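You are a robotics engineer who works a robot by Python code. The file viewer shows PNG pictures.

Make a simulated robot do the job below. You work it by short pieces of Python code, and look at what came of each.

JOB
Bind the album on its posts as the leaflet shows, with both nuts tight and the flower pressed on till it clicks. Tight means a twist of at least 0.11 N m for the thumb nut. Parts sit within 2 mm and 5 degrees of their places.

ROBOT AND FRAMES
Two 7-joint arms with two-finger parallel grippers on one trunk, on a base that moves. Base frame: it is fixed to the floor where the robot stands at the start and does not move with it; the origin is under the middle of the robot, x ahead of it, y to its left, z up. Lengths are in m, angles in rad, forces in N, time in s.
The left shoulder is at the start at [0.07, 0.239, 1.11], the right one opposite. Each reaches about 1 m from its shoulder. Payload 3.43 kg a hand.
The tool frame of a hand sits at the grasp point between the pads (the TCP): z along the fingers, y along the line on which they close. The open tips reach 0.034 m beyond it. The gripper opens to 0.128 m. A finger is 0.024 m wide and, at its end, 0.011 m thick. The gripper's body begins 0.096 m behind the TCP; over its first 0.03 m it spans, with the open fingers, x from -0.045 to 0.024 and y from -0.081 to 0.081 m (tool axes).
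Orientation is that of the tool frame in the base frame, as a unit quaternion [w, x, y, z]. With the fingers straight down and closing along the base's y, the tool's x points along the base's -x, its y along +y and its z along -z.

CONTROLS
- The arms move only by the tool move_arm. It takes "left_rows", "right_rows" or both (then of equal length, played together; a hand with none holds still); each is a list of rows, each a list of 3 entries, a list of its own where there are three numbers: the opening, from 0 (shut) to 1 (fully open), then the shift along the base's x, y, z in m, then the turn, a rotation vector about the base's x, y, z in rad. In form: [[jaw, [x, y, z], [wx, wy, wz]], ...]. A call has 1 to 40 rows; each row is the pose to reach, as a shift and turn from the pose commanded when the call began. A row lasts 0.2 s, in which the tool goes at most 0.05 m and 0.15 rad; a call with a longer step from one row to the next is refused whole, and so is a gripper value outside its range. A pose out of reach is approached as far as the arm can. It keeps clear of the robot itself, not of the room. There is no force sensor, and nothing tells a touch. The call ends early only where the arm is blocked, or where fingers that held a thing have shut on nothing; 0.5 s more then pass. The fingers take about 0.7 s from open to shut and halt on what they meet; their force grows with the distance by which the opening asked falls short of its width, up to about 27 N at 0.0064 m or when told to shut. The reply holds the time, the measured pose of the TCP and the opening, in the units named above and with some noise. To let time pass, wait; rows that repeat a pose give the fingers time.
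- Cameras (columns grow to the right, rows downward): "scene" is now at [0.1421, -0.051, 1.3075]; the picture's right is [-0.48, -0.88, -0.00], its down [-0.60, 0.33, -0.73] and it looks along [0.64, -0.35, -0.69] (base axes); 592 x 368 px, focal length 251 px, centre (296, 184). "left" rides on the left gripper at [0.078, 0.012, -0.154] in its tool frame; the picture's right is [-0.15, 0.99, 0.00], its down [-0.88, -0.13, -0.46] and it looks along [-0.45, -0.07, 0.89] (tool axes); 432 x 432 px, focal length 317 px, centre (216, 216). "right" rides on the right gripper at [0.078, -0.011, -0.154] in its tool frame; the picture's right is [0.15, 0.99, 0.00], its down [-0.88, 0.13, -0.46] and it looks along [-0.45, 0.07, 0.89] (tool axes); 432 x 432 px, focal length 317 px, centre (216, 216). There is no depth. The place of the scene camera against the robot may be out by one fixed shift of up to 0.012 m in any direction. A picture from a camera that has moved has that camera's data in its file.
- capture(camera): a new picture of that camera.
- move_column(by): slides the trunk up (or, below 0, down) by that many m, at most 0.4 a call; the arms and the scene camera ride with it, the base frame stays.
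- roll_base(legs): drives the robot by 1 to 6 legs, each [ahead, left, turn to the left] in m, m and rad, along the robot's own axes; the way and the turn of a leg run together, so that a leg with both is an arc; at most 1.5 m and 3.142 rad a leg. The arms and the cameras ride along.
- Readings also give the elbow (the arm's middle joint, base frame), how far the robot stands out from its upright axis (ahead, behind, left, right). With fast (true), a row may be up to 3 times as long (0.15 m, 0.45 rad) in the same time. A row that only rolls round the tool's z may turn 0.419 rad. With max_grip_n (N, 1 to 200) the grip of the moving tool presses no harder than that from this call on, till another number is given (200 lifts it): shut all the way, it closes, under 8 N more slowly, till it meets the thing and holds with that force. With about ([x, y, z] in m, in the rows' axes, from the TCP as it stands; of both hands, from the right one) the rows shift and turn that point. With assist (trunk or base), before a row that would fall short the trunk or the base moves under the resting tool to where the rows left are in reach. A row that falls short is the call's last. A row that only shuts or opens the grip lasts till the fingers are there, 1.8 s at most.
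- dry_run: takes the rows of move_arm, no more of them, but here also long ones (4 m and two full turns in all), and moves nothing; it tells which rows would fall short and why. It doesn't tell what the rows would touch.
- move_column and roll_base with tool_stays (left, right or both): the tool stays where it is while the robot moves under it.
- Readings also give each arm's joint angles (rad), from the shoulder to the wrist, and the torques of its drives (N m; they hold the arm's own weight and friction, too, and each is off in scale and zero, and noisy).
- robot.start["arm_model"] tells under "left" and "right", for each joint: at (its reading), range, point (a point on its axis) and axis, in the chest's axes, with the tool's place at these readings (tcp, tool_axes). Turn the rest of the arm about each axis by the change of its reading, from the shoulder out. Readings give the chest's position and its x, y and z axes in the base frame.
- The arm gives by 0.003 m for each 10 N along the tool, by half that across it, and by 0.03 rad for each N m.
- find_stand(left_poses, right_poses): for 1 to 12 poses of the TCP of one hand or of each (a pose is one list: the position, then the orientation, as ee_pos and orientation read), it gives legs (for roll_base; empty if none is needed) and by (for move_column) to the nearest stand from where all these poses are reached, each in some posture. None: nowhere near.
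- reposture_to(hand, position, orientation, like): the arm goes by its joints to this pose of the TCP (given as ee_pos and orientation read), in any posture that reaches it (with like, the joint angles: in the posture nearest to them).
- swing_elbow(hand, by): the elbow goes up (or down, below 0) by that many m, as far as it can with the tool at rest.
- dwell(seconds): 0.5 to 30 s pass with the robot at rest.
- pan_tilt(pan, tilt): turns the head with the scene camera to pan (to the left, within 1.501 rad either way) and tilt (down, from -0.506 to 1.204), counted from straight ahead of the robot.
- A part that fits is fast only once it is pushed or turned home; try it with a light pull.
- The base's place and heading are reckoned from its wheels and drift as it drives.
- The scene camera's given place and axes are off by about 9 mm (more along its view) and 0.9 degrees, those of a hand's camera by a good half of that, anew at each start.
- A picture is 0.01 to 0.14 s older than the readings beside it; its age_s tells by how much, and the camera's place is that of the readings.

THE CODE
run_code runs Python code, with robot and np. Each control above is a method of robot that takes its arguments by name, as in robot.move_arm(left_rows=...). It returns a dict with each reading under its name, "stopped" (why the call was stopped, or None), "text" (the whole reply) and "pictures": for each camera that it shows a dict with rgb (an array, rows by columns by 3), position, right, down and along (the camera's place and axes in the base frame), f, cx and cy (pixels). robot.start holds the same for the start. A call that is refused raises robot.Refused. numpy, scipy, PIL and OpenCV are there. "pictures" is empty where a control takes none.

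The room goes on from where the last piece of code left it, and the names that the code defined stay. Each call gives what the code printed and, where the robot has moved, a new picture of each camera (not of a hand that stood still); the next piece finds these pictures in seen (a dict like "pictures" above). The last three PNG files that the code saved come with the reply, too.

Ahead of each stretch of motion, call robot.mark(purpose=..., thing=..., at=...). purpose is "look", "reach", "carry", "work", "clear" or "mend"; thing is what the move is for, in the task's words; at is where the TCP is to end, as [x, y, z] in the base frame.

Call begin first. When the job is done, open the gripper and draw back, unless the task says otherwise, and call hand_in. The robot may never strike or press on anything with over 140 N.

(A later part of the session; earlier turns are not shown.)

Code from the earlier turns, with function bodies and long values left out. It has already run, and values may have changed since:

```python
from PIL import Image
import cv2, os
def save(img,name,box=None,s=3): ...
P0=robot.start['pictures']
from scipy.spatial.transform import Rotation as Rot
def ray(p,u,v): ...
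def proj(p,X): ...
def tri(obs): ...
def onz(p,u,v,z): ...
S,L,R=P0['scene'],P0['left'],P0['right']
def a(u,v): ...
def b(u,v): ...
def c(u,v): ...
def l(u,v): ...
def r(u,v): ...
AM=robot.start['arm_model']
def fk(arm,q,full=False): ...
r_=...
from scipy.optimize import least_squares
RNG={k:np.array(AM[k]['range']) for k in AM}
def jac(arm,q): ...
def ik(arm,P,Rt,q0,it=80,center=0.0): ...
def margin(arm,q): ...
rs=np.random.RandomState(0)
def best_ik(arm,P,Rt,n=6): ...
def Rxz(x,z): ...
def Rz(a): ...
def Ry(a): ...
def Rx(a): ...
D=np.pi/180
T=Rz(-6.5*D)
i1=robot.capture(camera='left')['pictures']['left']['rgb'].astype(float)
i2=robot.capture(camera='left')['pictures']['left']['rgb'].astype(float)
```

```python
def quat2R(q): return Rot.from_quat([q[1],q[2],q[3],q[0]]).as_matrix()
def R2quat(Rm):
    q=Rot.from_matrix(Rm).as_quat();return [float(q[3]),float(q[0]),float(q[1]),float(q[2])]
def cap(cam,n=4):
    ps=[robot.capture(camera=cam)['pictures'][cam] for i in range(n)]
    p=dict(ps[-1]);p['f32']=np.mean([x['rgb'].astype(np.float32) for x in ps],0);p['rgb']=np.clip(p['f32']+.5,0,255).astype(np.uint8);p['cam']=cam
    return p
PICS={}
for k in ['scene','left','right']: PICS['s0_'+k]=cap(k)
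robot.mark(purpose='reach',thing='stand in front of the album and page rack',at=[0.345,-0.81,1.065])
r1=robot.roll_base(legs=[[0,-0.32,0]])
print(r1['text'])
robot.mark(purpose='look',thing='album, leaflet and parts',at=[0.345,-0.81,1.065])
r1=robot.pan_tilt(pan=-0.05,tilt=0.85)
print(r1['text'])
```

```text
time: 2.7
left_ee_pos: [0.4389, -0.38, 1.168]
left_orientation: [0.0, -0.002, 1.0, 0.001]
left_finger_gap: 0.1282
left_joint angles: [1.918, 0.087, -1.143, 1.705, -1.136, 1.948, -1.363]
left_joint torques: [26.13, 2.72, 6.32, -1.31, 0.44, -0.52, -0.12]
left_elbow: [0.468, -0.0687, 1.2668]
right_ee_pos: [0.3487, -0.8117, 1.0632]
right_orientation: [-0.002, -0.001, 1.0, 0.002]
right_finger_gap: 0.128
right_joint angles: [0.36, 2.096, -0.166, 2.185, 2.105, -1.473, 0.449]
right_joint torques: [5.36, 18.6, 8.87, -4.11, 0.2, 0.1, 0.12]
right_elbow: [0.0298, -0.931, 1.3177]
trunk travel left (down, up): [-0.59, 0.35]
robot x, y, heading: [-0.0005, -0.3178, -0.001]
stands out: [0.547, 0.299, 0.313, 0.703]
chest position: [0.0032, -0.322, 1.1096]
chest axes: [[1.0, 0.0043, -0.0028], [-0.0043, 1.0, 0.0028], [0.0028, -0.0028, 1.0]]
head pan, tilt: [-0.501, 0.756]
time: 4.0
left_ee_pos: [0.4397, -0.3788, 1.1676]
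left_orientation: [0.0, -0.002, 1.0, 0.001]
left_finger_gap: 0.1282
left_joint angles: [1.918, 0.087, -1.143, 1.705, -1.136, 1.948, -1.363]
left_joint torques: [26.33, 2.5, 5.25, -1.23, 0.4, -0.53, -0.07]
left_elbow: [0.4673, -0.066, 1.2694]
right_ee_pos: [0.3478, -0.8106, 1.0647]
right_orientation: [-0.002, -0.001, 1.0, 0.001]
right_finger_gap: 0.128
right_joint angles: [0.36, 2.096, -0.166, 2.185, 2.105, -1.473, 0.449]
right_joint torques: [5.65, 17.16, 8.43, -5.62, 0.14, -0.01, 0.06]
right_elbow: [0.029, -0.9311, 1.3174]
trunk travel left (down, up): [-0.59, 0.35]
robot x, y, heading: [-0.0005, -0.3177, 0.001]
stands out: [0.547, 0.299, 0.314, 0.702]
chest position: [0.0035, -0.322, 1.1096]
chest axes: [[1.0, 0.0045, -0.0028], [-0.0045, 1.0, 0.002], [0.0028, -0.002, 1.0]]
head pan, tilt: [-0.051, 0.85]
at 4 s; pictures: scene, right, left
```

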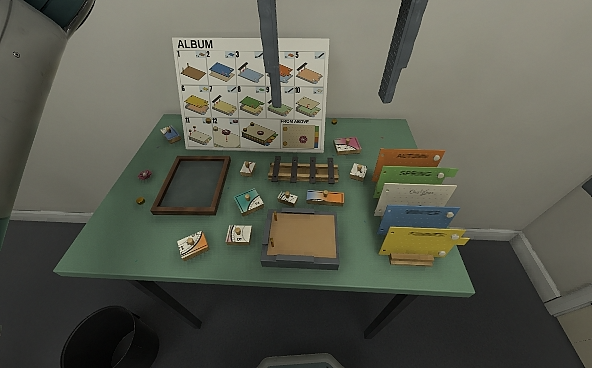

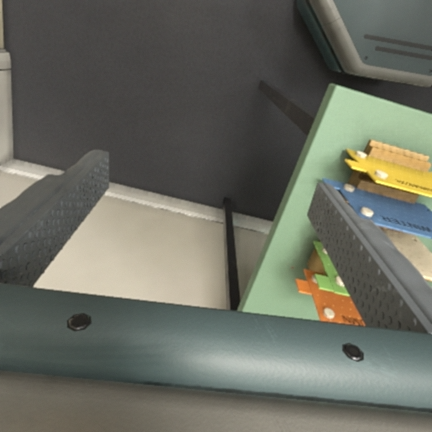

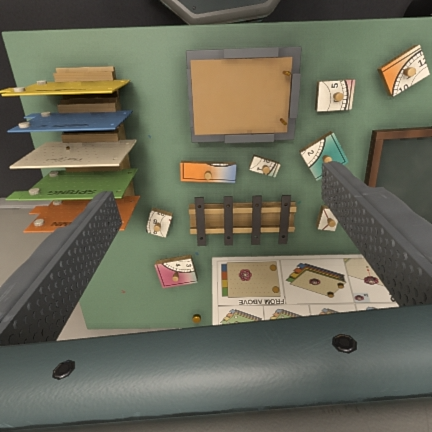

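```python
for k in ['scene','left','right']: PICS['s1_'+k]=cap(k,8)
ST={'s1':r1}
save(PICS['s1_scene'],'a.png',(165,30,345,160),8)
save(PICS['s1_scene'],'b.png',(250,110,480,300),6)
save(PICS['s1_left'],'c.png',(0,20,330,340),4)
for k in ['scene','left','right']:
    print({a:b for a,b in PICS['s1_'+k].items() if a not in('rgb','f32')})
```

```text
{'position': array([ 0.1489, -0.3253,  1.2984]), 'right': array([-0.0462, -0.9989, -0.0019]), 'down': array([-0.7519,  0.036 , -0.6582]), 'along': array([ 0.6576, -0.029 , -0.7528]), 'f': 250.8, 'cx': 296.0, 'cy': 184.0, 'age_s': 0.043, 'cam': 'scene'}
{'position': array([ 0.3627, -0.3702,  1.3229]), 'right': array([0.1432, 0.9897, 0.0035]), 'down': array([ 0.882 , -0.1292,  0.453 ]), 'along': array([ 0.4488, -0.0618, -0.8914]), 'f': 317.4, 'cx': 216.0, 'cy': 216.0, 'age_s': 0.048, 'cam': 'left'}
{'position': array([ 0.271 , -0.8217,  1.2165]), 'right': array([-0.1528,  0.9883,  0.003 ]), 'down': array([0.8812, 0.1348, 0.4531]), 'along': array([ 0.4473,  0.0719, -0.8915]), 'f': 317.4, 'cx': 216.0, 'cy': 216.0, 'age_s': 0.054, 'cam': 'right'}
at 4 s; pictures: a.png, b.png, c.png
```

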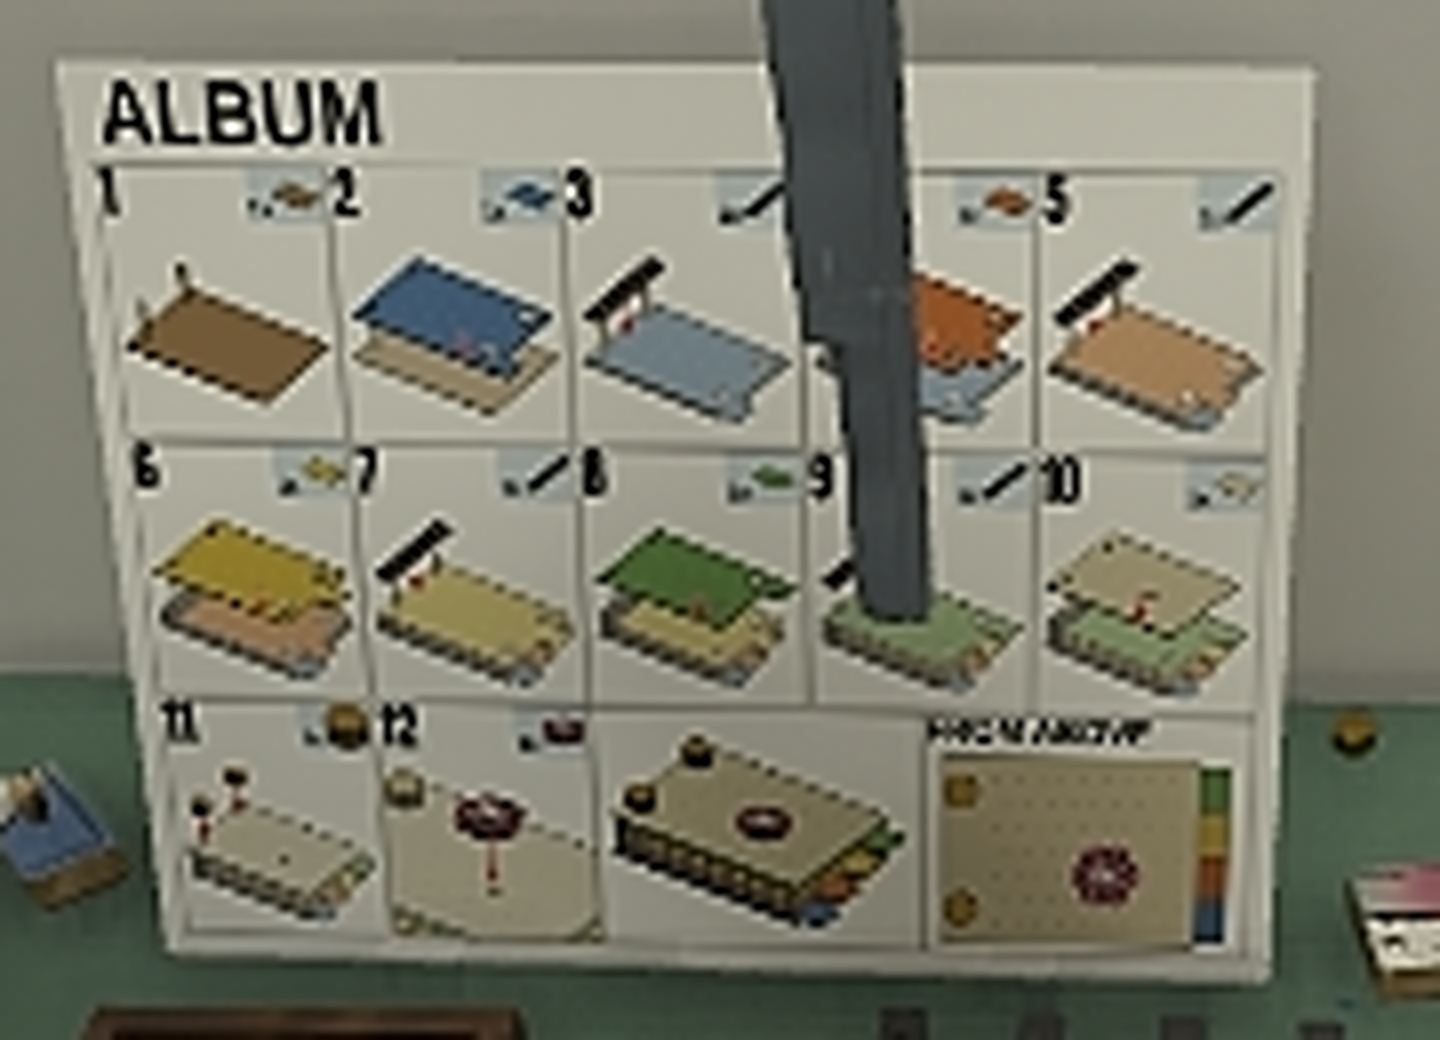

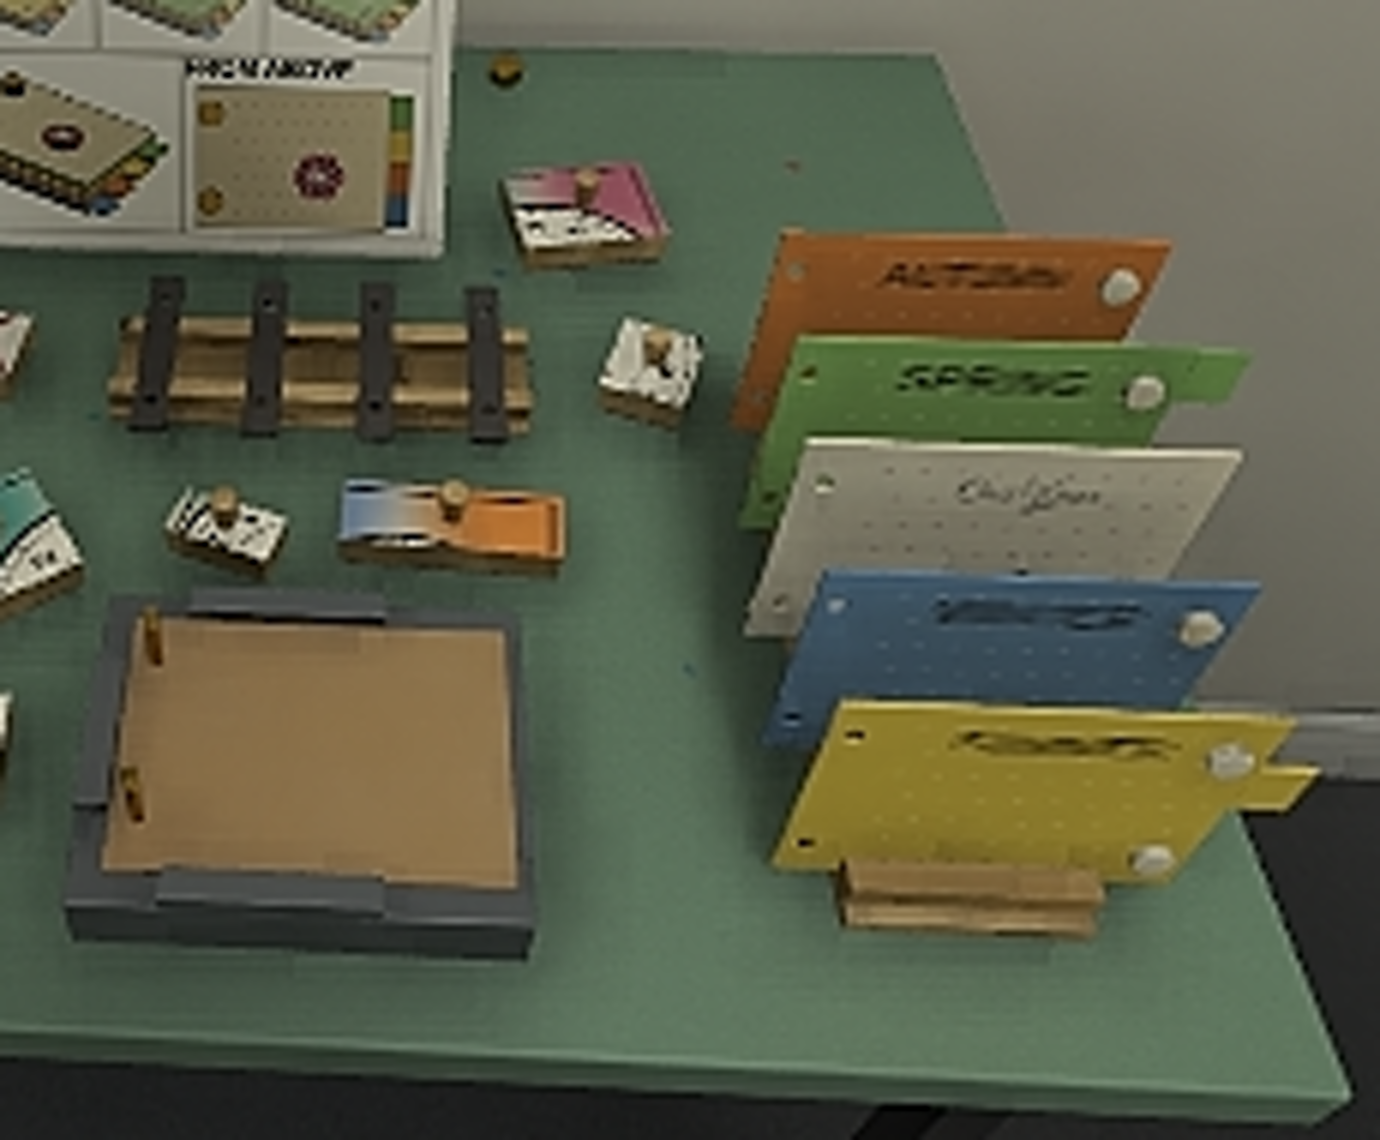

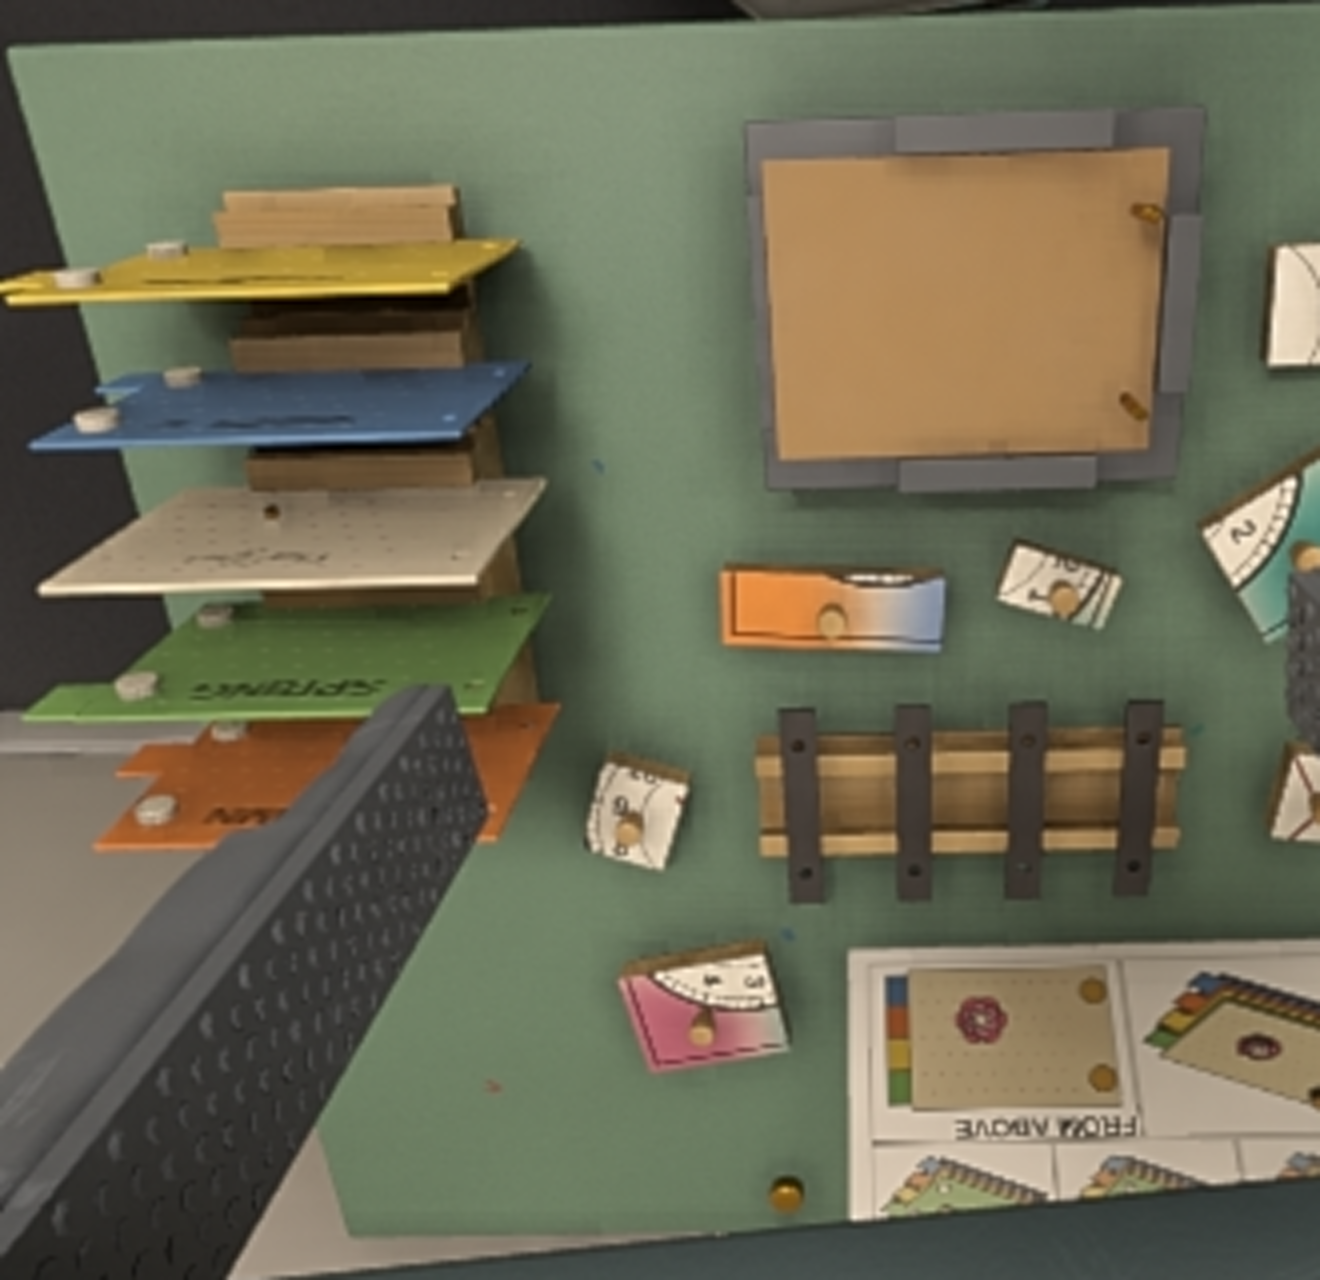

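```python
def pose(r,arm): return np.array(r[arm+'_ee_pos']),quat2R(r[arm+'_orientation'])
print(r1['left_orientation'],r1['left_ee_pos'],r1['left_joint angles'])
NOM={}
for arm in ['left','right']:
    for nm,rr in [('s0',robot.start),('s1',r1)]:
        P,Rt=pose(rr,arm);p=PICS[nm+'_'+arm]
        print(arm,Rt.T@(p['position']-P),Rt.T@p['right'],Rt.T@p['down'],Rt.T@p['along'])
        ch=np.array(rr['chest position']);CA=np.array(rr['chest axes']).T
        Pf,Rf=fk(arm,rr[arm+'_joint angles']);print('  fk',ch+CA@Pf-P,Rot.from_matrix(CA@Rf@Rt.T).as_rotvec())
def view(p,box,s,pts=None,lines=None,gamma=1.0,grid=10):
    img=p['f32'] if 'f32' in p else p['rgb'].astype(np.float32)
    x0,y0,x1,y1=[int(t) for t in box]
    M=np.array([[s,0,-x0*s+(s-1)/2],[0,s,-y0*s+(s-1)/2]],float)
    im=cv2.warpAffine(img,M,(int((x1-x0)*s),int((y1-y0)*s)),flags=cv2.INTER_CUBIC)
    im=np.ascontiguousarray((np.clip(im/255,0,1)**gamma*255).astype(np.uint8))
    f=lambda q:(int(round(((q[0]-x0)*s-.5)*16)),int(round(((q[1]-y0)*s-.5)*16)))
    if lines is not None:
        for ln in lines:
            for i in range(len(ln)-1): cv2.line(im,f(ln[i]),f(ln[i+1]),(255,0,255),1,cv2.LINE_AA,4)
    if pts is not None:
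        for q in pts: cv2.circle(im,f(q),32,(255,0,0),-1,cv2.LINE_AA,4)
    return im
def put(name,*ims,cols=None):
    cols=cols or len(ims);h=max(i.shape[0] for i in ims);w=max(i.shape[1] for i in ims);rows=-(-len(ims)//cols)
    out=np.zeros((h*rows,w*cols,3),np.uint8)
    for k,i in enumerate(ims): out[k//cols*h:k//cols*h+i.shape[0],k%cols*w:k%cols*w+i.shape[1]]=i
    Image.fromarray(out).save(name)
for arm,fn in [('left','a.png'),('right','b.png')]:
    nm='s1' if arm=='left' else 's0'
    P,Rt=pose(r1 if nm=='s1' else robot.start,arm);p=PICS[nm+'_'+arm];ims=[]
    for sg in [-1,1]:
        ln=[proj(p,P+np.array([[0.012,sg*.064,-0.05],[0.012,sg*.064,.034],[-0.012,sg*.064,.034],[-0.012,sg*.064,-0.05]])@Rt.T),
            proj(p,P+np.array([[0.012,sg*.064,.034],[0.012,sg*.075,.034],[0.012,sg*.075,0]])@Rt.T)]
        c0=proj(p,P+Rt@[0,sg*.066,.02]).astype(int);box=(c0[0]-40,c0[1]-45,c0[0]+40,c0[1]+55);print(arm,box)
        ims.append(view(p,box,9,lines=ln,gamma=.7))
    put(fn,*ims)
```

```text
[0.0, -0.002, 1.0, 0.001] [0.4397, -0.3788, 1.1676] [1.918, 0.087, -1.143, 1.705, -1.136, 1.948, -1.363]
left [ 0.0765  0.0119 -0.1546] [-0.147   0.9892 -0.0012] [-0.8801 -0.1314 -0.4563] [-0.4515 -0.0659  0.8898]
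  fk [-0.0009  0.0037  0.0026] [ 0.0001 -0.0048  0.0013]
left [ 0.077   0.0092 -0.1553] [-0.1472  0.9891 -0.0015] [-0.8815 -0.1318 -0.4533] [-0.4485 -0.0654  0.8913]
  fk [-0.0044  0.0008  0.0018] [-0.0015 -0.0001  0.0009]
right [ 0.0774 -0.012  -0.1518] [ 0.1469  0.9891 -0.0015] [-0.8805  0.1301 -0.4559] [-0.4507  0.0683  0.89  ]
  fk [-0.001   0.0011  0.0014] [-0.0033 -0.0031 -0.0012]
right [ 0.0774 -0.0106 -0.1515] [ 0.1508  0.9886 -0.0004] [-0.8796  0.1339 -0.4564] [-0.451   0.0692  0.8898]
  fk [-0.0031  0.0002  0.0016] [-0.0011 -0.0054  0.0011]
left (np.int64(73), np.int64(168), np.int64(153), np.int64(268))
left (np.int64(290), np.int64(138), np.int64(370), np.int64(238))
right (np.int64(63), np.int64(141), np.int64(143), np.int64(241))
right (np.int64(283), np.int64(170), np.int64(363), np.int64(270))
at 4 s; pictures: a.png, b.png
```

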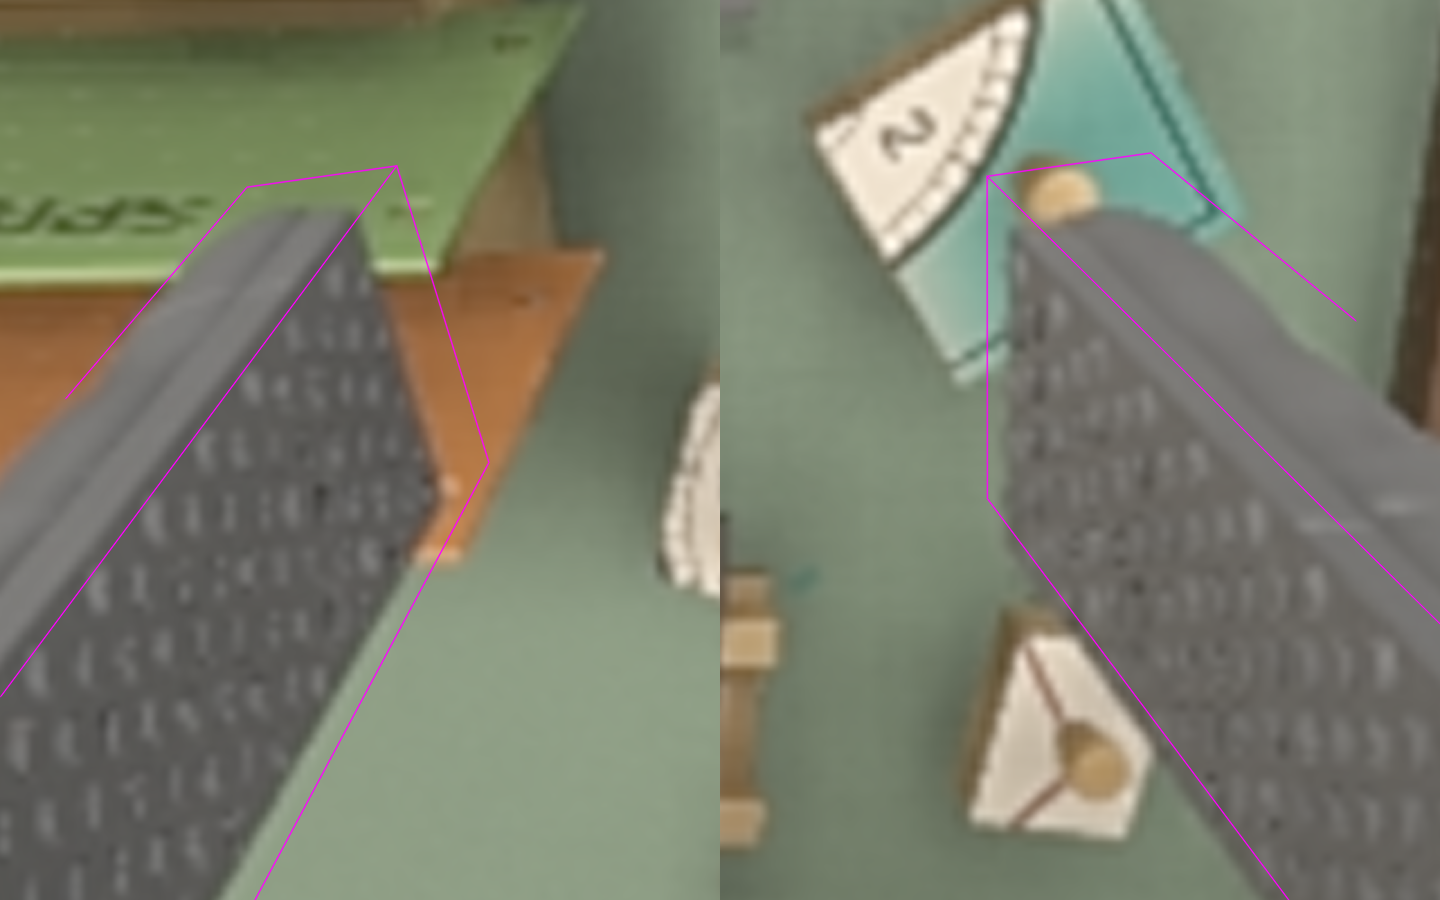

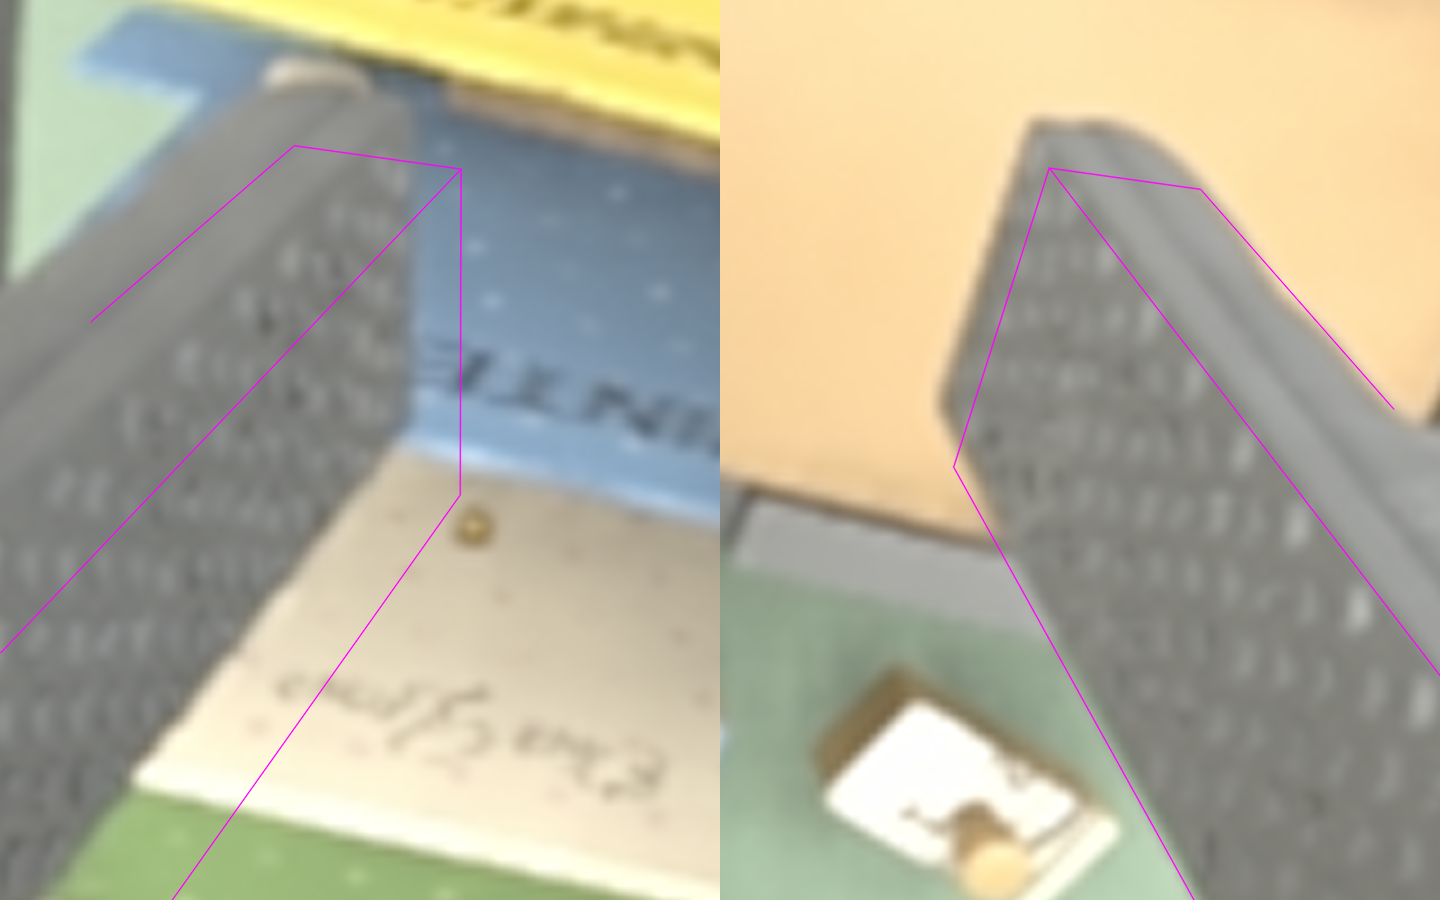

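```python
put('a.png',view(PICS['s1_right'],(280,70,432,330),5))
put('b.png',view(PICS['s1_left'],(180,40,310,150),10))
put('c.png',view(PICS['s1_left'],(180,185,310,335),9))
```

```text
at 4 s; pictures: a.png, b.png, c.png
```

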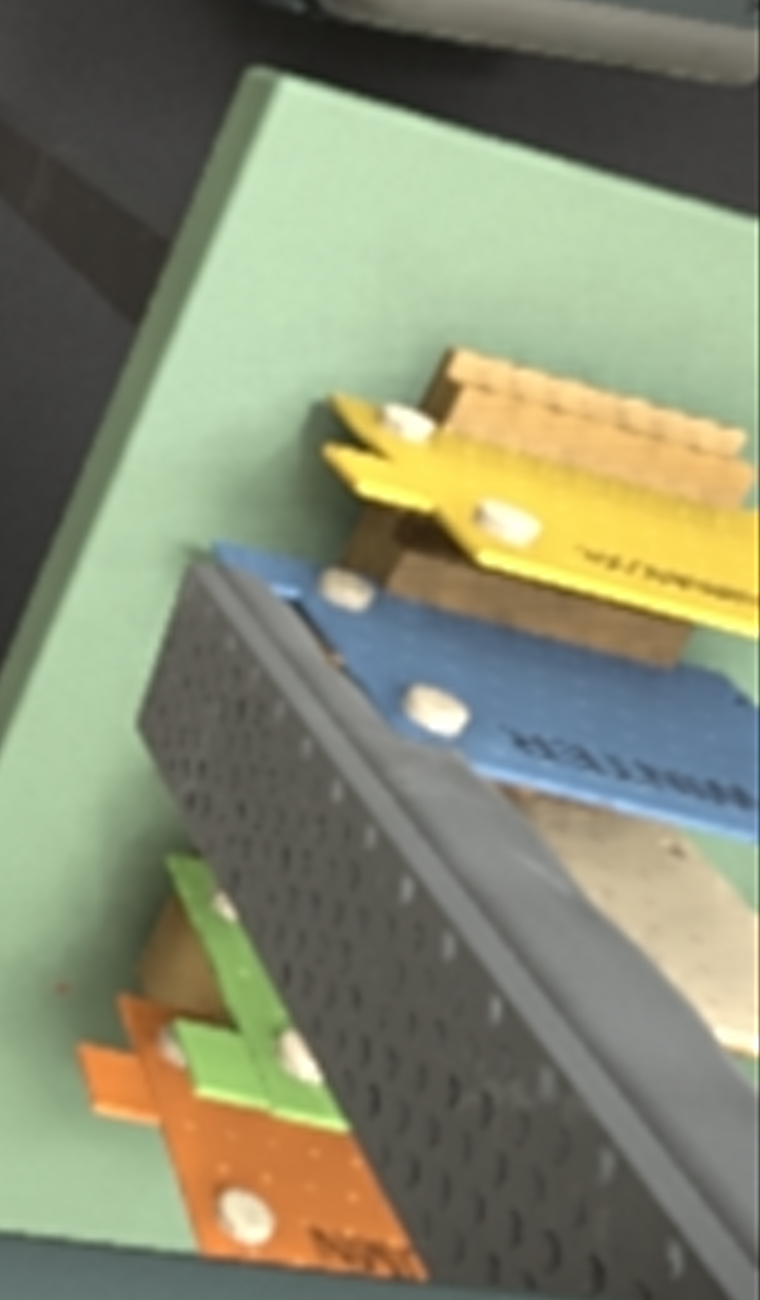

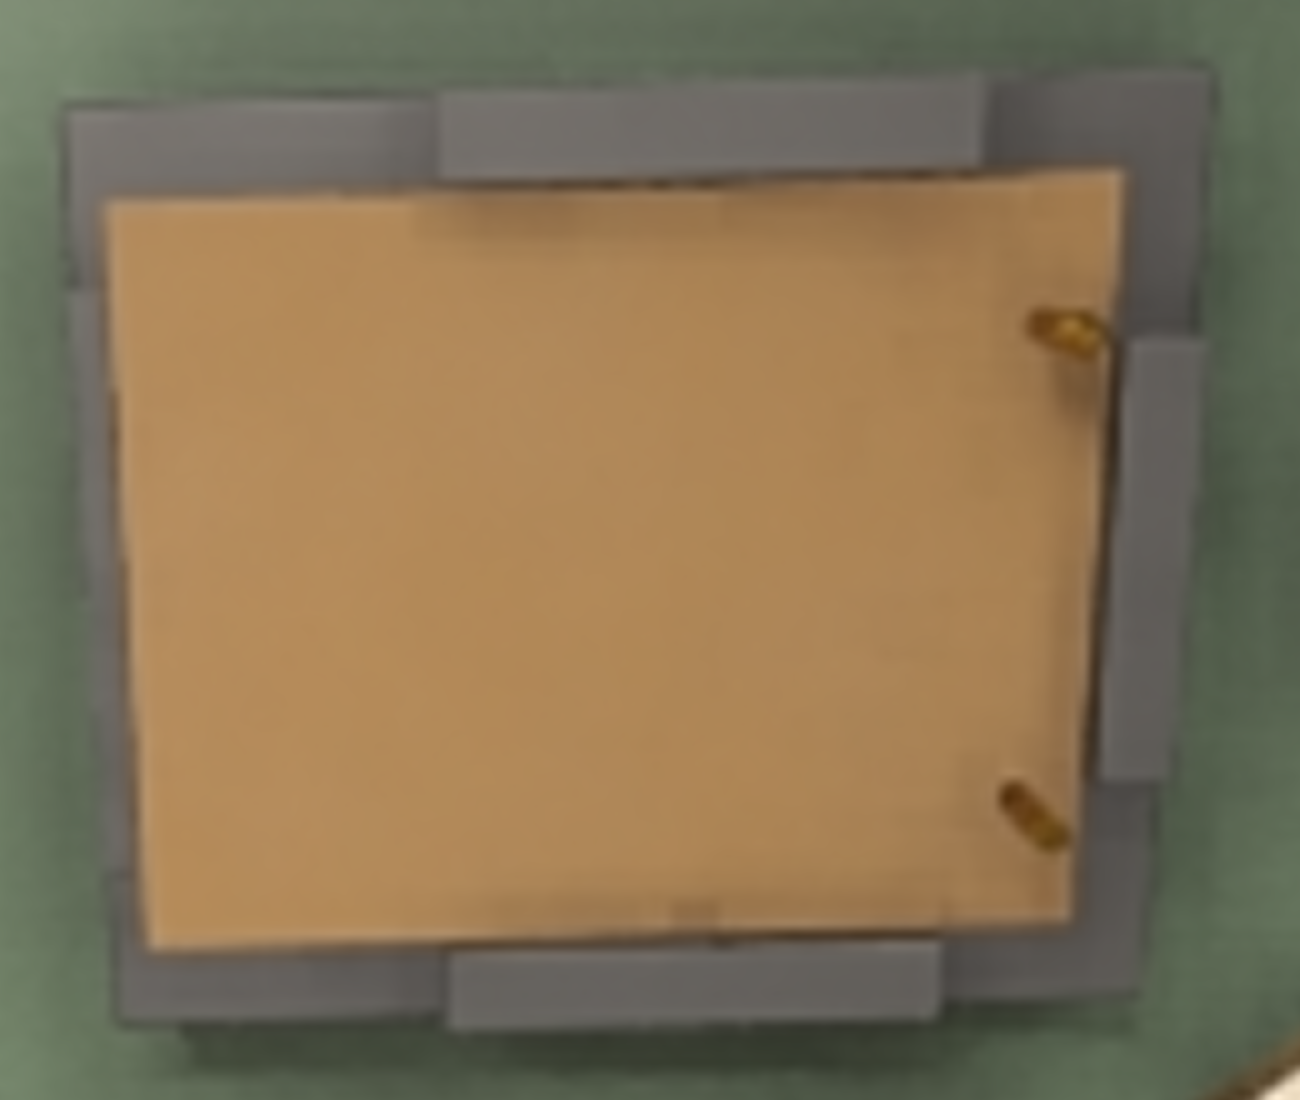

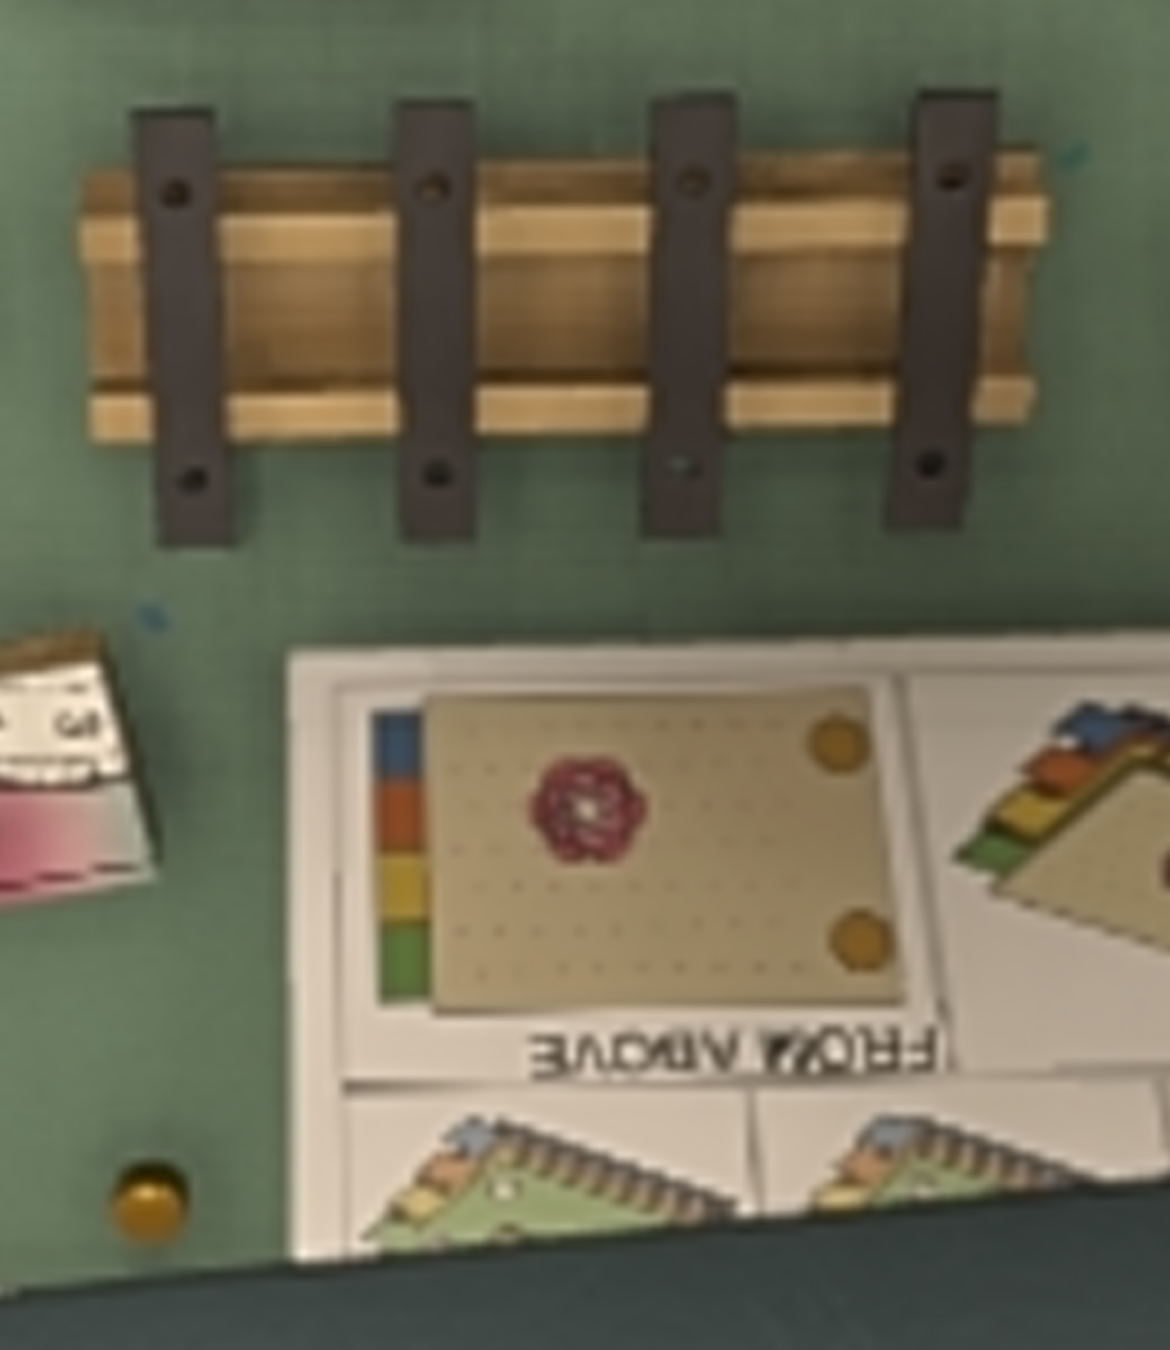

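```python
def orth(M):
    U,_,V=np.linalg.svd(M);return U@V
NOM={'left':(np.array([0.0776,0.0116,-0.154]),orth(np.array([[-0.149,0.9888,0.0],[-0.8803,-0.1327,-0.4555],[-0.4504,-0.0679,0.8902]]).T)),
     'right':(np.array([0.0776,-0.0114,-0.154]),orth(np.array([[0.149,0.9888,0.0],[-0.8803,0.1327,-0.4555],[-0.4504,0.0679,0.8902]]).T))}
def camR(p): return orth(np.stack([p['right'],p['down'],p['along']],1))
def tool_from_pic(p,arm):
    Rt=camR(p)@NOM[arm][1].T;return np.array(p['position'])-Rt@NOM[arm][0],Rt
def avg_pose(lst):
    return np.mean([x[0] for x in lst],0),orth(np.mean([x[1] for x in lst],0))
for nm,rr in [('s0',robot.start),('s1',r1)]:
    for arm in ['left','right']:
        p=PICS[nm+'_'+arm];p['tool']=avg_pose([pose(rr,arm),tool_from_pic(p,arm)])
OBS=[]
def add(pic,org,s,sig=0.5,**kw):
    for k,(u,v) in kw.items(): OBS.append((pic,k,org[0]+u/s,org[1]+v/s,sig))
add('s1_scene',(250,110),6,bNL=(104,866),bNR=(518,887),bFR=(506,631),bFL=(137,617),pNb=(137,817),pNt=(127,773),pFb=(156,660),pFt=(149,612),
 cNL=(66,906),cNR=(536,929),cFR=(521,609),cFL=(110,595),yTL=(843,700),yTR=(1301,718),yBL=(770,865),yBR=(1171,884),yHT=(854,736),yHB=(805,842),
 uTL=(827,568),uTR=(1264,583),uBL=(762,744),uHT=(836,605),uHB=(794,720),wTL=(808,438),wTR=(1245,450),wBL=(744,634),wHT=(823,483),
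 gTL=(800,336),gTab=(1253,350),gBL=(738,526),gHT=(808,372),gHB=(769,497),oTL=(785,231),oTR=(1173,241),oBL=(729,426),nut2=(506,65),
 tNR=(1352,1094),tFR=(936,54),s1N=(150,398),s1F=(166,297),s2N=(262,401),s2F=(268,302),s3N=(376,405),s3F=(377,304),s4N=(488,408),s4F=(484,307),
 lBR=(442,255),kR=(793,164),kB1=(690,669),kB2=(498,272),yPT=(1229,763),yPB=(1153,861),uPT=(1199,630),gPT=(1142,394),oPT=(1119,288))
add('s1_left',(0,20),4,yTL=(449,291),yTR=(8,302),yBL=(522,240),uTL=(463,436),uTR=(29,446),uBL=(531,362),uHT=(449,418),uHB=(499,372),
 wTL=(476,581),wTR=(38,592),wBL=(547,479),wBR=(186,491),stud=(271,511),gTL=(488,711),gTab=(22,718),gBL=(553,594),gHB=(519,609),oTL=(497,839),oTR=(94,848),oBL=(560,704),
 tNR=(8,48),tFR=(351,1236),kR=(492,1086),kB1=(599,465),yPT=(77,273),yPB=(166,245),uPT=(96,415),uPB=(182,372),gPT=(137,682),oPT=(156,807))
add('s1_left',(180,40),10,0.3,bNL=(1124,170),bNR=(106,203),bFR=(147,950),bFL=(1072,918),pNb=(1042,325),pNt=(1092,335),pFb=(1015,797),pFt=(1052,836),cNL=(1215,68),cNR=(64,105),cFR=(114,1024),cFL=(1140,994))
add('s1_left',(180,185),9,0.3,s4N=(176,192),s4F=(193,480),s3N=(432,186),s3F=(436,474),s2N=(692,181),s2F=(683,468),s1N=(953,177),s1F=(931,464),kB2=(152,617),kT=(1072,156),nut2=(150,1212),lBR=(288,652))
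add('s1_right',(280,70),5,tNR=(281,73),yBR=(329,395),yTR=(478,560),yPB=(408,417),yPT=(509,518),uPB=(348,586),uPT=(438,707),oPT=(247,1214),kR=(62,989),gTab=(194,1095))
add('s0_scene',(270,100),6,bNL=(394,864),bNR=(702,746),bFR=(546,579),bFL=(274,678),pNb=(392,816),pNt=(400,766),pFb=(317,697),pFt=(320,648),cNL=(377,905),cNR=(731,770),
 tNR=(1247,676),tFR=(527,90),yTL=(889,500),yTR=(1146,412),yBL=(832,673),yHT=(896,527),yHB=(855,639),uTL=(827,414),uTR=(1076,339),wTL=(765,331),wHT=(775,363),gTL=(711,260),gHT=(720,290),oTL=(654,196),oTR=(895,133),
 s1N=(141,517),s4N=(416,432),s1F=(88,430),kR=(487,194),kB1=(673,567),lBR=(277,336),yPT=(1116,463),uPT=(1048,381),oPT=(870,177))
add('s0_scene',(110,140),7,nut1=(443,782),flower=(342,608),lBL=(537,350),fNL=(600,808),fNR=(1057,642),fFL=(524,412),fFR=(903,293))
add('s0_scene',(0,0),2.5,0.8,tNL=(292,903))
add('s1_scene',(0,0),1,1.0,tNL=(54,271),nut1=(140,200),flower=(144.5,174.5),fNL=(150.5,209),fNR=(216,210.5),fFL=(177,156),fFR=(231,156.5))
add('s1_scene',(165,30),8,lBL=(169,951),lTL=(54,62),lTR=(1318,70))
add('s0_scene',(140,50),7,lTL=(69,224),lTR=(1110,68))
add('s0_left',(0,0),3,nut1=(893,519),flower=(931,661),tNL=(1141,143),pNb=(169,325),pNt=(195,320),pFb=(201,463),pFt=(226,450),bNL=(208,276),bFL=(252,482),s4N=(80,683),s1F=(343,770),lBL=(797,814),
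 fNL=(814,461),fNR=(528,478),fFL=(809,766),fFR=(565,778),kT=(379,673),cNL=(230,246),cFL=(283,501))
add('s0_right',(0,0),3,tNR=(213,124),pNb=(1114,557),pNt=(1145,578),bNL=(1155,516),bNR=(847,433),bFR=(767,648),yTL=(602,513),yTR=(194,407),yBL=(615,416),yBR=(296,331),yHT=(583,483),uTL=(572,630),uHT=(553,598),
 wTL=(549,752),wHT=(528,710),gTL=(514,849),gHT=(502,814),s1N=(950,894),s2N=(864,875),s3N=(778,857),s4N=(688,838),kB1=(604,592),kT=(983,888),stud=(347,598),yPT=(257,387),yPB=(313,343),gPT=(203,740),oPT=(182,845),cNL=(1189,496))
def rv(v): return Rot.from_rotvec(v).as_matrix()
FING={'left':[((.012,-.064,.034),(112.1,191.4)),((-.012,-.064,.034),(122.1,223.9)),((.012,.064,.034),(322.1,162.7)),((-.012,.064,.034),(321.8,198))],
      'right':[((.012,-.064,.034),(109.1,152.4)),((-.012,-.064,.034),(109,188.6)),((.012,.064,.034),(317.6,183.1)),((-.012,.064,.034),(307,215.6))]}
LEVEL=[['tNR','tFR','tNL','kR','kB1','kB2','kT'],['bNL','bNR','bFR','bFL','pNb','pFb'],['pNt','pFt'],['cNL','cNR','cFR','cFL'],['s1N','s1F','s2N','s2F','s3N','s3F','s4N','s4F'],['fNL','fNR','fFL','fFR']]
PLUMB=[('pNb','pNt'),('pFb','pFt')]
PT={};MOUNT={k:NOM[k] for k in NOM};CAM={}
def mk(P,Rc,p): 
    q=dict(p);q.update(position=P,right=Rc[:,0],down=Rc[:,1],along=Rc[:,2]);return q
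def ba(verbose=True,fsig=0.5):
    pics=sorted({o[0] for o in OBS});cnt={}
    for o in OBS: cnt.setdefault(o[1],[]).append(o)
    names=[k for k in cnt if len({o[0] for o in cnt[k]})>1];ni={k:i for i,k in enumerate(names)}
    X0=np.array([PT[k] if k in PT else tri([(PICS[o[0]],o[2],o[3]) for o in cnt[k]])[0] for k in names])
    ob={pn:np.array([(ni[o[1]],o[2],o[3],o[4]) for o in OBS if o[0]==pn and o[1] in ni]) for pn in pics}
    n0=25;n1=n0+6*len(pics)
    sig=np.r_[[.003]*3,[.005]*3,[.003]*3,[.005]*3,[.007]*3,[.01]*3,.006,.006,.008,[.005]*3,.0007,np.concatenate([[.0007]*3+[.0015]*3 if PICS[pn]['cam']!='scene' else [.001]*3+[.002]*3 for pn in pics])]
    def cams(x):
        mo={'left':(NOM['left'][0]+x[0:3],NOM['left'][1]@rv(x[3:6])),'right':(NOM['right'][0]+x[6:9],NOM['right'][1]@rv(x[9:12]))};out={}
        for i,pn in enumerate(pics):
            p=PICS[pn];d=x[n0+6*i:n0+6*i+6]
            if p['cam']=='scene':
                R0=camR(p);P=p['position']+R0@x[12:15]+x[21:24]+d[:3];Rc=rv(d[3:])@R0@rv(x[15:18])
            else:
                Rt=rv(d[3:])@p['tool'][1];P=p['tool'][0]+d[:3]+Rt@mo[p['cam']][0];Rc=Rt@mo[p['cam']][1]
            if pn.startswith('s0_'): P=Rz(x[20])@P+[x[18],x[19],0];Rc=Rz(x[20])@Rc
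            out[pn]=mk(P,Rc,p)
        return mo,out
    def res(x):
        mo,cs=cams(x);X=x[n1:].reshape(-1,3);r=[x[:n1]/sig]
        for pn in pics:
            o=ob[pn];r.append(((proj(cs[pn],X[o[:,0].astype(int)])-o[:,1:3])/o[:,3:4]).ravel())
        for arm in FING:
            cc=mk(*mo[arm],dict(f=317.4,cx=216,cy=216))
            for Xf,uv in FING[arm]: r.append((proj(cc,np.array(Xf)+[0,0,x[24]])-uv)/fsig)
        for g in LEVEL:
            z=np.array([X[ni[k],2] for k in g if k in ni])
            if len(z): r.append((z-z.mean())/0.0003)
        for a_,b_ in PLUMB: r.append((X[ni[a_],:2]-X[ni[b_],:2])/0.0002)
        return np.concatenate(r)
    x0=np.r_[np.zeros(n1),X0.ravel()]
    s=least_squares(res,x0,loss='soft_l1',f_scale=1.5,x_scale=0.001)
    mo,cs=cams(s.x);MOUNT.update(mo);CAM.update(cs);X=s.x[n1:].reshape(-1,3)
    PT.update({k:X[ni[k]] for k in names})
    sd=np.sqrt(np.diag(np.linalg.inv(s.jac.T@s.jac)))
    global SCX; SCX=s.x[:n0].copy()
    if verbose:
        print('cost',s.cost,len(s.fun));print('L',s.x[:6],sd[:6]);print('R',s.x[6:12],sd[6:12]);print('S',s.x[12:18],'base',s.x[18:21],s.x[21:25])
        for i,pn in enumerate(pics):
            o=ob[pn];e=proj(cs[pn],X[o[:,0].astype(int)])-o[:,1:3];print(pn,'rms',np.round(np.sqrt((e**2).mean()),2),s.x[n0+6*i:n0+6*i+6],[(names[int(o[j,0])],np.round(e[j],1)) for j in range(len(o)) if np.linalg.norm(e[j])>1.2])
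    return {k:sd[n1+3*ni[k]:n1+3*ni[k]+3] for k in names}
sd=ba()
for k in sorted(PT): print(k,PT[k],sd[k])
```

```text
cost 489.70333776789533 552
L [-0.0022 -0.0005  0.0056  0.0098 -0.0021 -0.0095] [0.0007 0.0006 0.0009 0.0037 0.0025 0.002 ]
R [-0.0022  0.0025  0.0036 -0.0131 -0.002  -0.0009] [0.0007 0.0006 0.0009 0.0037 0.0029 0.002 ]
S [-0.0016 -0.0032 -0.0053 -0.0055 -0.0027  0.011 ] base [ 0.0003 -0.0003  0.0047] [ 0.0023  0.0036  0.0023 -0.0003]
s0_left rms 2.96 [ 0.     -0.0001  0.0001 -0.0004  0.0002 -0.0005] [('pNb', array([ 9.6, -2.4])), ('pNt', array([-7.7,  1.9])), ('pFb', array([ 8.7, -5.1])), ('pFt', array([-7.3,  4.2]))]
s0_right rms 0.25 [ 0.0001 -0.     -0.0001 -0.0002  0.0008  0.0008] [('pNb', array([-0.1, -1.2]))]
s0_scene rms 0.4 [-0.0002  0.0003  0.     -0.0013  0.0001 -0.0002] [('bFR', array([ 2.1, -0.7])), ('s1N', array([-0.6, -1.1]))]
s1_left rms 0.23 [-0.      0.     -0.0001 -0.0001  0.0006  0.0014] [('kR', array([ 0.9, -1.4]))]
s1_right rms 19.2 [-0.0001  0.      0.0001  0.0001 -0.0015 -0.0013] [('kR', array([-11.2,  85.1]))]
s1_scene rms 0.37 [ 0.0002 -0.0001  0.0001  0.0017  0.0006 -0.0001] [('fNL', array([0.2, 2.1])), ('fNR', array([-1.5,  1.3]))]
bFL [ 0.4772 -0.2784  0.8313] [0.0014 0.0012 0.0015]
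bFR [ 0.4632 -0.4172  0.8312] [0.0013 0.001  0.0015]
bNL [ 0.3769 -0.2677  0.8312] [0.0013 0.0011 0.0015]
bNR [ 0.3619 -0.4061  0.8312] [0.0012 0.0009 0.0015]
cFL [ 0.4911 -0.2677  0.8273] [0.0015 0.0012 0.0016]
cFR [ 0.4744 -0.4247  0.8273] [0.0014 0.001  0.0016]
cNL [ 0.3663 -0.2544  0.8272] [0.0014 0.0012 0.0016]
cNR [ 0.3493 -0.4101  0.8272] [0.0012 0.001  0.0016]
fFL [0.7044 0.0012 0.8147] [0.0031 0.002  0.0028]
fFR [ 0.6938 -0.1519  0.8147] [0.0029 0.0018 0.0028]
fNL [0.5116 0.0152 0.8148] [0.0022 0.0018 0.0027]
fNR [ 0.5001 -0.1383  0.8148] [0.0019 0.0016 0.0028]
flower [0.6462 0.0793 0.8047] [0.0036 0.0024 0.0044]
gBL [ 0.5012 -0.5133  0.8379] [0.002  0.0016 0.0039]
gHB [ 0.4998 -0.5214  0.8572] [0.0019 0.0016 0.0037]
gHT [ 0.5052 -0.5224  0.9205] [0.0017 0.001  0.0021]
gPT [ 0.4892 -0.6348  0.919 ] [0.0014 0.0013 0.0022]
gTL [ 0.5092 -0.5156  0.9352] [0.0013 0.001  0.0018]
gTab [ 0.4926 -0.6679  0.9344] [0.0012 0.0009 0.0015]
kB1 [ 0.4622 -0.4935  0.7978] [0.0014 0.001  0.0017]
kB2 [ 0.6953 -0.4538  0.7978] [0.0022 0.0014 0.0017]
kR [ 0.7638 -0.6181  0.7979] [0.0033 0.0022 0.0017]
kT [ 0.6127 -0.2556  0.7978] [0.0019 0.0014 0.0017]
lBL [ 0.752  -0.0081  0.7998] [0.0039 0.0022 0.0039]
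lBR [ 0.7087 -0.4263  0.7971] [0.003  0.0015 0.0036]
lTL [ 0.9032 -0.0234  1.0588] [0.0058 0.0025 0.0027]
lTR [ 0.8593 -0.4426  1.0585] [0.0062 0.0025 0.0029]
nut1 [0.5523 0.0583 0.8075] [0.0027 0.0021 0.0038]
nut2 [ 0.8597 -0.4812  0.8022] [0.0078 0.0024 0.0074]
oBL [ 0.5426 -0.5179  0.8499] [0.0023 0.0017 0.0041]
oPT [ 0.5318 -0.6409  0.9284] [0.0012 0.0009 0.0015]
oTL [ 0.5514 -0.5201  0.9451] [0.0017 0.0014 0.0024]
oTR [ 0.5358 -0.6543  0.9465] [0.0017 0.0021 0.0025]
pFb [ 0.4585 -0.286   0.8313] [0.0014 0.0011 0.0015]
pFt [ 0.4586 -0.286   0.8593] [0.0014 0.0011 0.0017]
pNb [ 0.395  -0.2789  0.8314] [0.0013 0.0011 0.0015]
pNt [ 0.395  -0.2787  0.8594] [0.0013 0.0011 0.0017]
s1F [ 0.6694 -0.289   0.8146] [0.002  0.0014 0.0019]
s1N [ 0.6057 -0.2821  0.8146] [0.0018 0.0014 0.0019]
s2F [ 0.6636 -0.3386  0.8146] [0.002  0.0014 0.0019]
s2N [ 0.6001 -0.3319  0.8146] [0.0017 0.0013 0.0019]
s3F [ 0.6583 -0.3885  0.8146] [0.0019 0.0013 0.0019]
s3N [ 0.5945 -0.3816  0.8147] [0.0016 0.0012 0.0019]
s4F [ 0.6531 -0.4377  0.8146] [0.0019 0.0013 0.0019]
s4N [ 0.589  -0.4308  0.8146] [0.0016 0.0011 0.0019]
stud [ 0.4492 -0.5968  0.8671] [0.0014 0.0013 0.0027]
tFR [ 0.8594 -0.7268  0.7978] [0.0032 0.0025 0.0017]
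tNL [0.3823 0.1821 0.7978] [0.0022 0.0023 0.0017]
tNR [ 0.2899 -0.6682  0.7977] [0.0012 0.001  0.0017]
uBL [ 0.4172 -0.5055  0.817 ] [0.0015 0.0014 0.0036]
uHB [ 0.4174 -0.5136  0.8329] [0.0014 0.0014 0.0034]
uHT [ 0.4222 -0.5138  0.8975] [0.0012 0.0009 0.002 ]
uPB [ 0.4016 -0.6267  0.8375] [0.0012 0.001  0.0018]
uPT [ 0.4062 -0.6271  0.897 ] [0.001  0.0009 0.0015]
uTL [ 0.4252 -0.5054  0.9153] [0.0011 0.0009 0.0017]
uTR [ 0.4106 -0.6414  0.9139] [0.0012 0.0018 0.0025]
wBL [ 0.4594 -0.5079  0.8255] [0.0017 0.0015 0.0037]
wHT [ 0.4634 -0.5176  0.9104] [0.0015 0.001  0.002 ]
wTL [ 0.4671 -0.5079  0.9304] [0.0012 0.0009 0.0017]
wTR [ 0.4522 -0.647   0.9306] [0.0014 0.0021 0.0028]
yBL [ 0.3754 -0.5003  0.8072] [0.0013 0.001  0.0022]
yBR [ 0.3607 -0.6349  0.8078] [0.0012 0.001  0.0019]
yHB [ 0.375  -0.5075  0.8251] [0.0021 0.0023 0.0039]
yHT [ 0.3802 -0.5085  0.8878] [0.0012 0.0009 0.002 ]
yPB [ 0.3598 -0.6218  0.8265] [0.0011 0.0009 0.0017]
yPT [ 0.3644 -0.6223  0.8859] [0.001  0.0008 0.0015]
yTL [ 0.3842 -0.5009  0.9044] [0.001  0.0009 0.0018]
yTR [ 0.3691 -0.6362  0.9042] [0.0009 0.0008 0.0014]
at 4 s; pictures: none, as the robot has not moved
```

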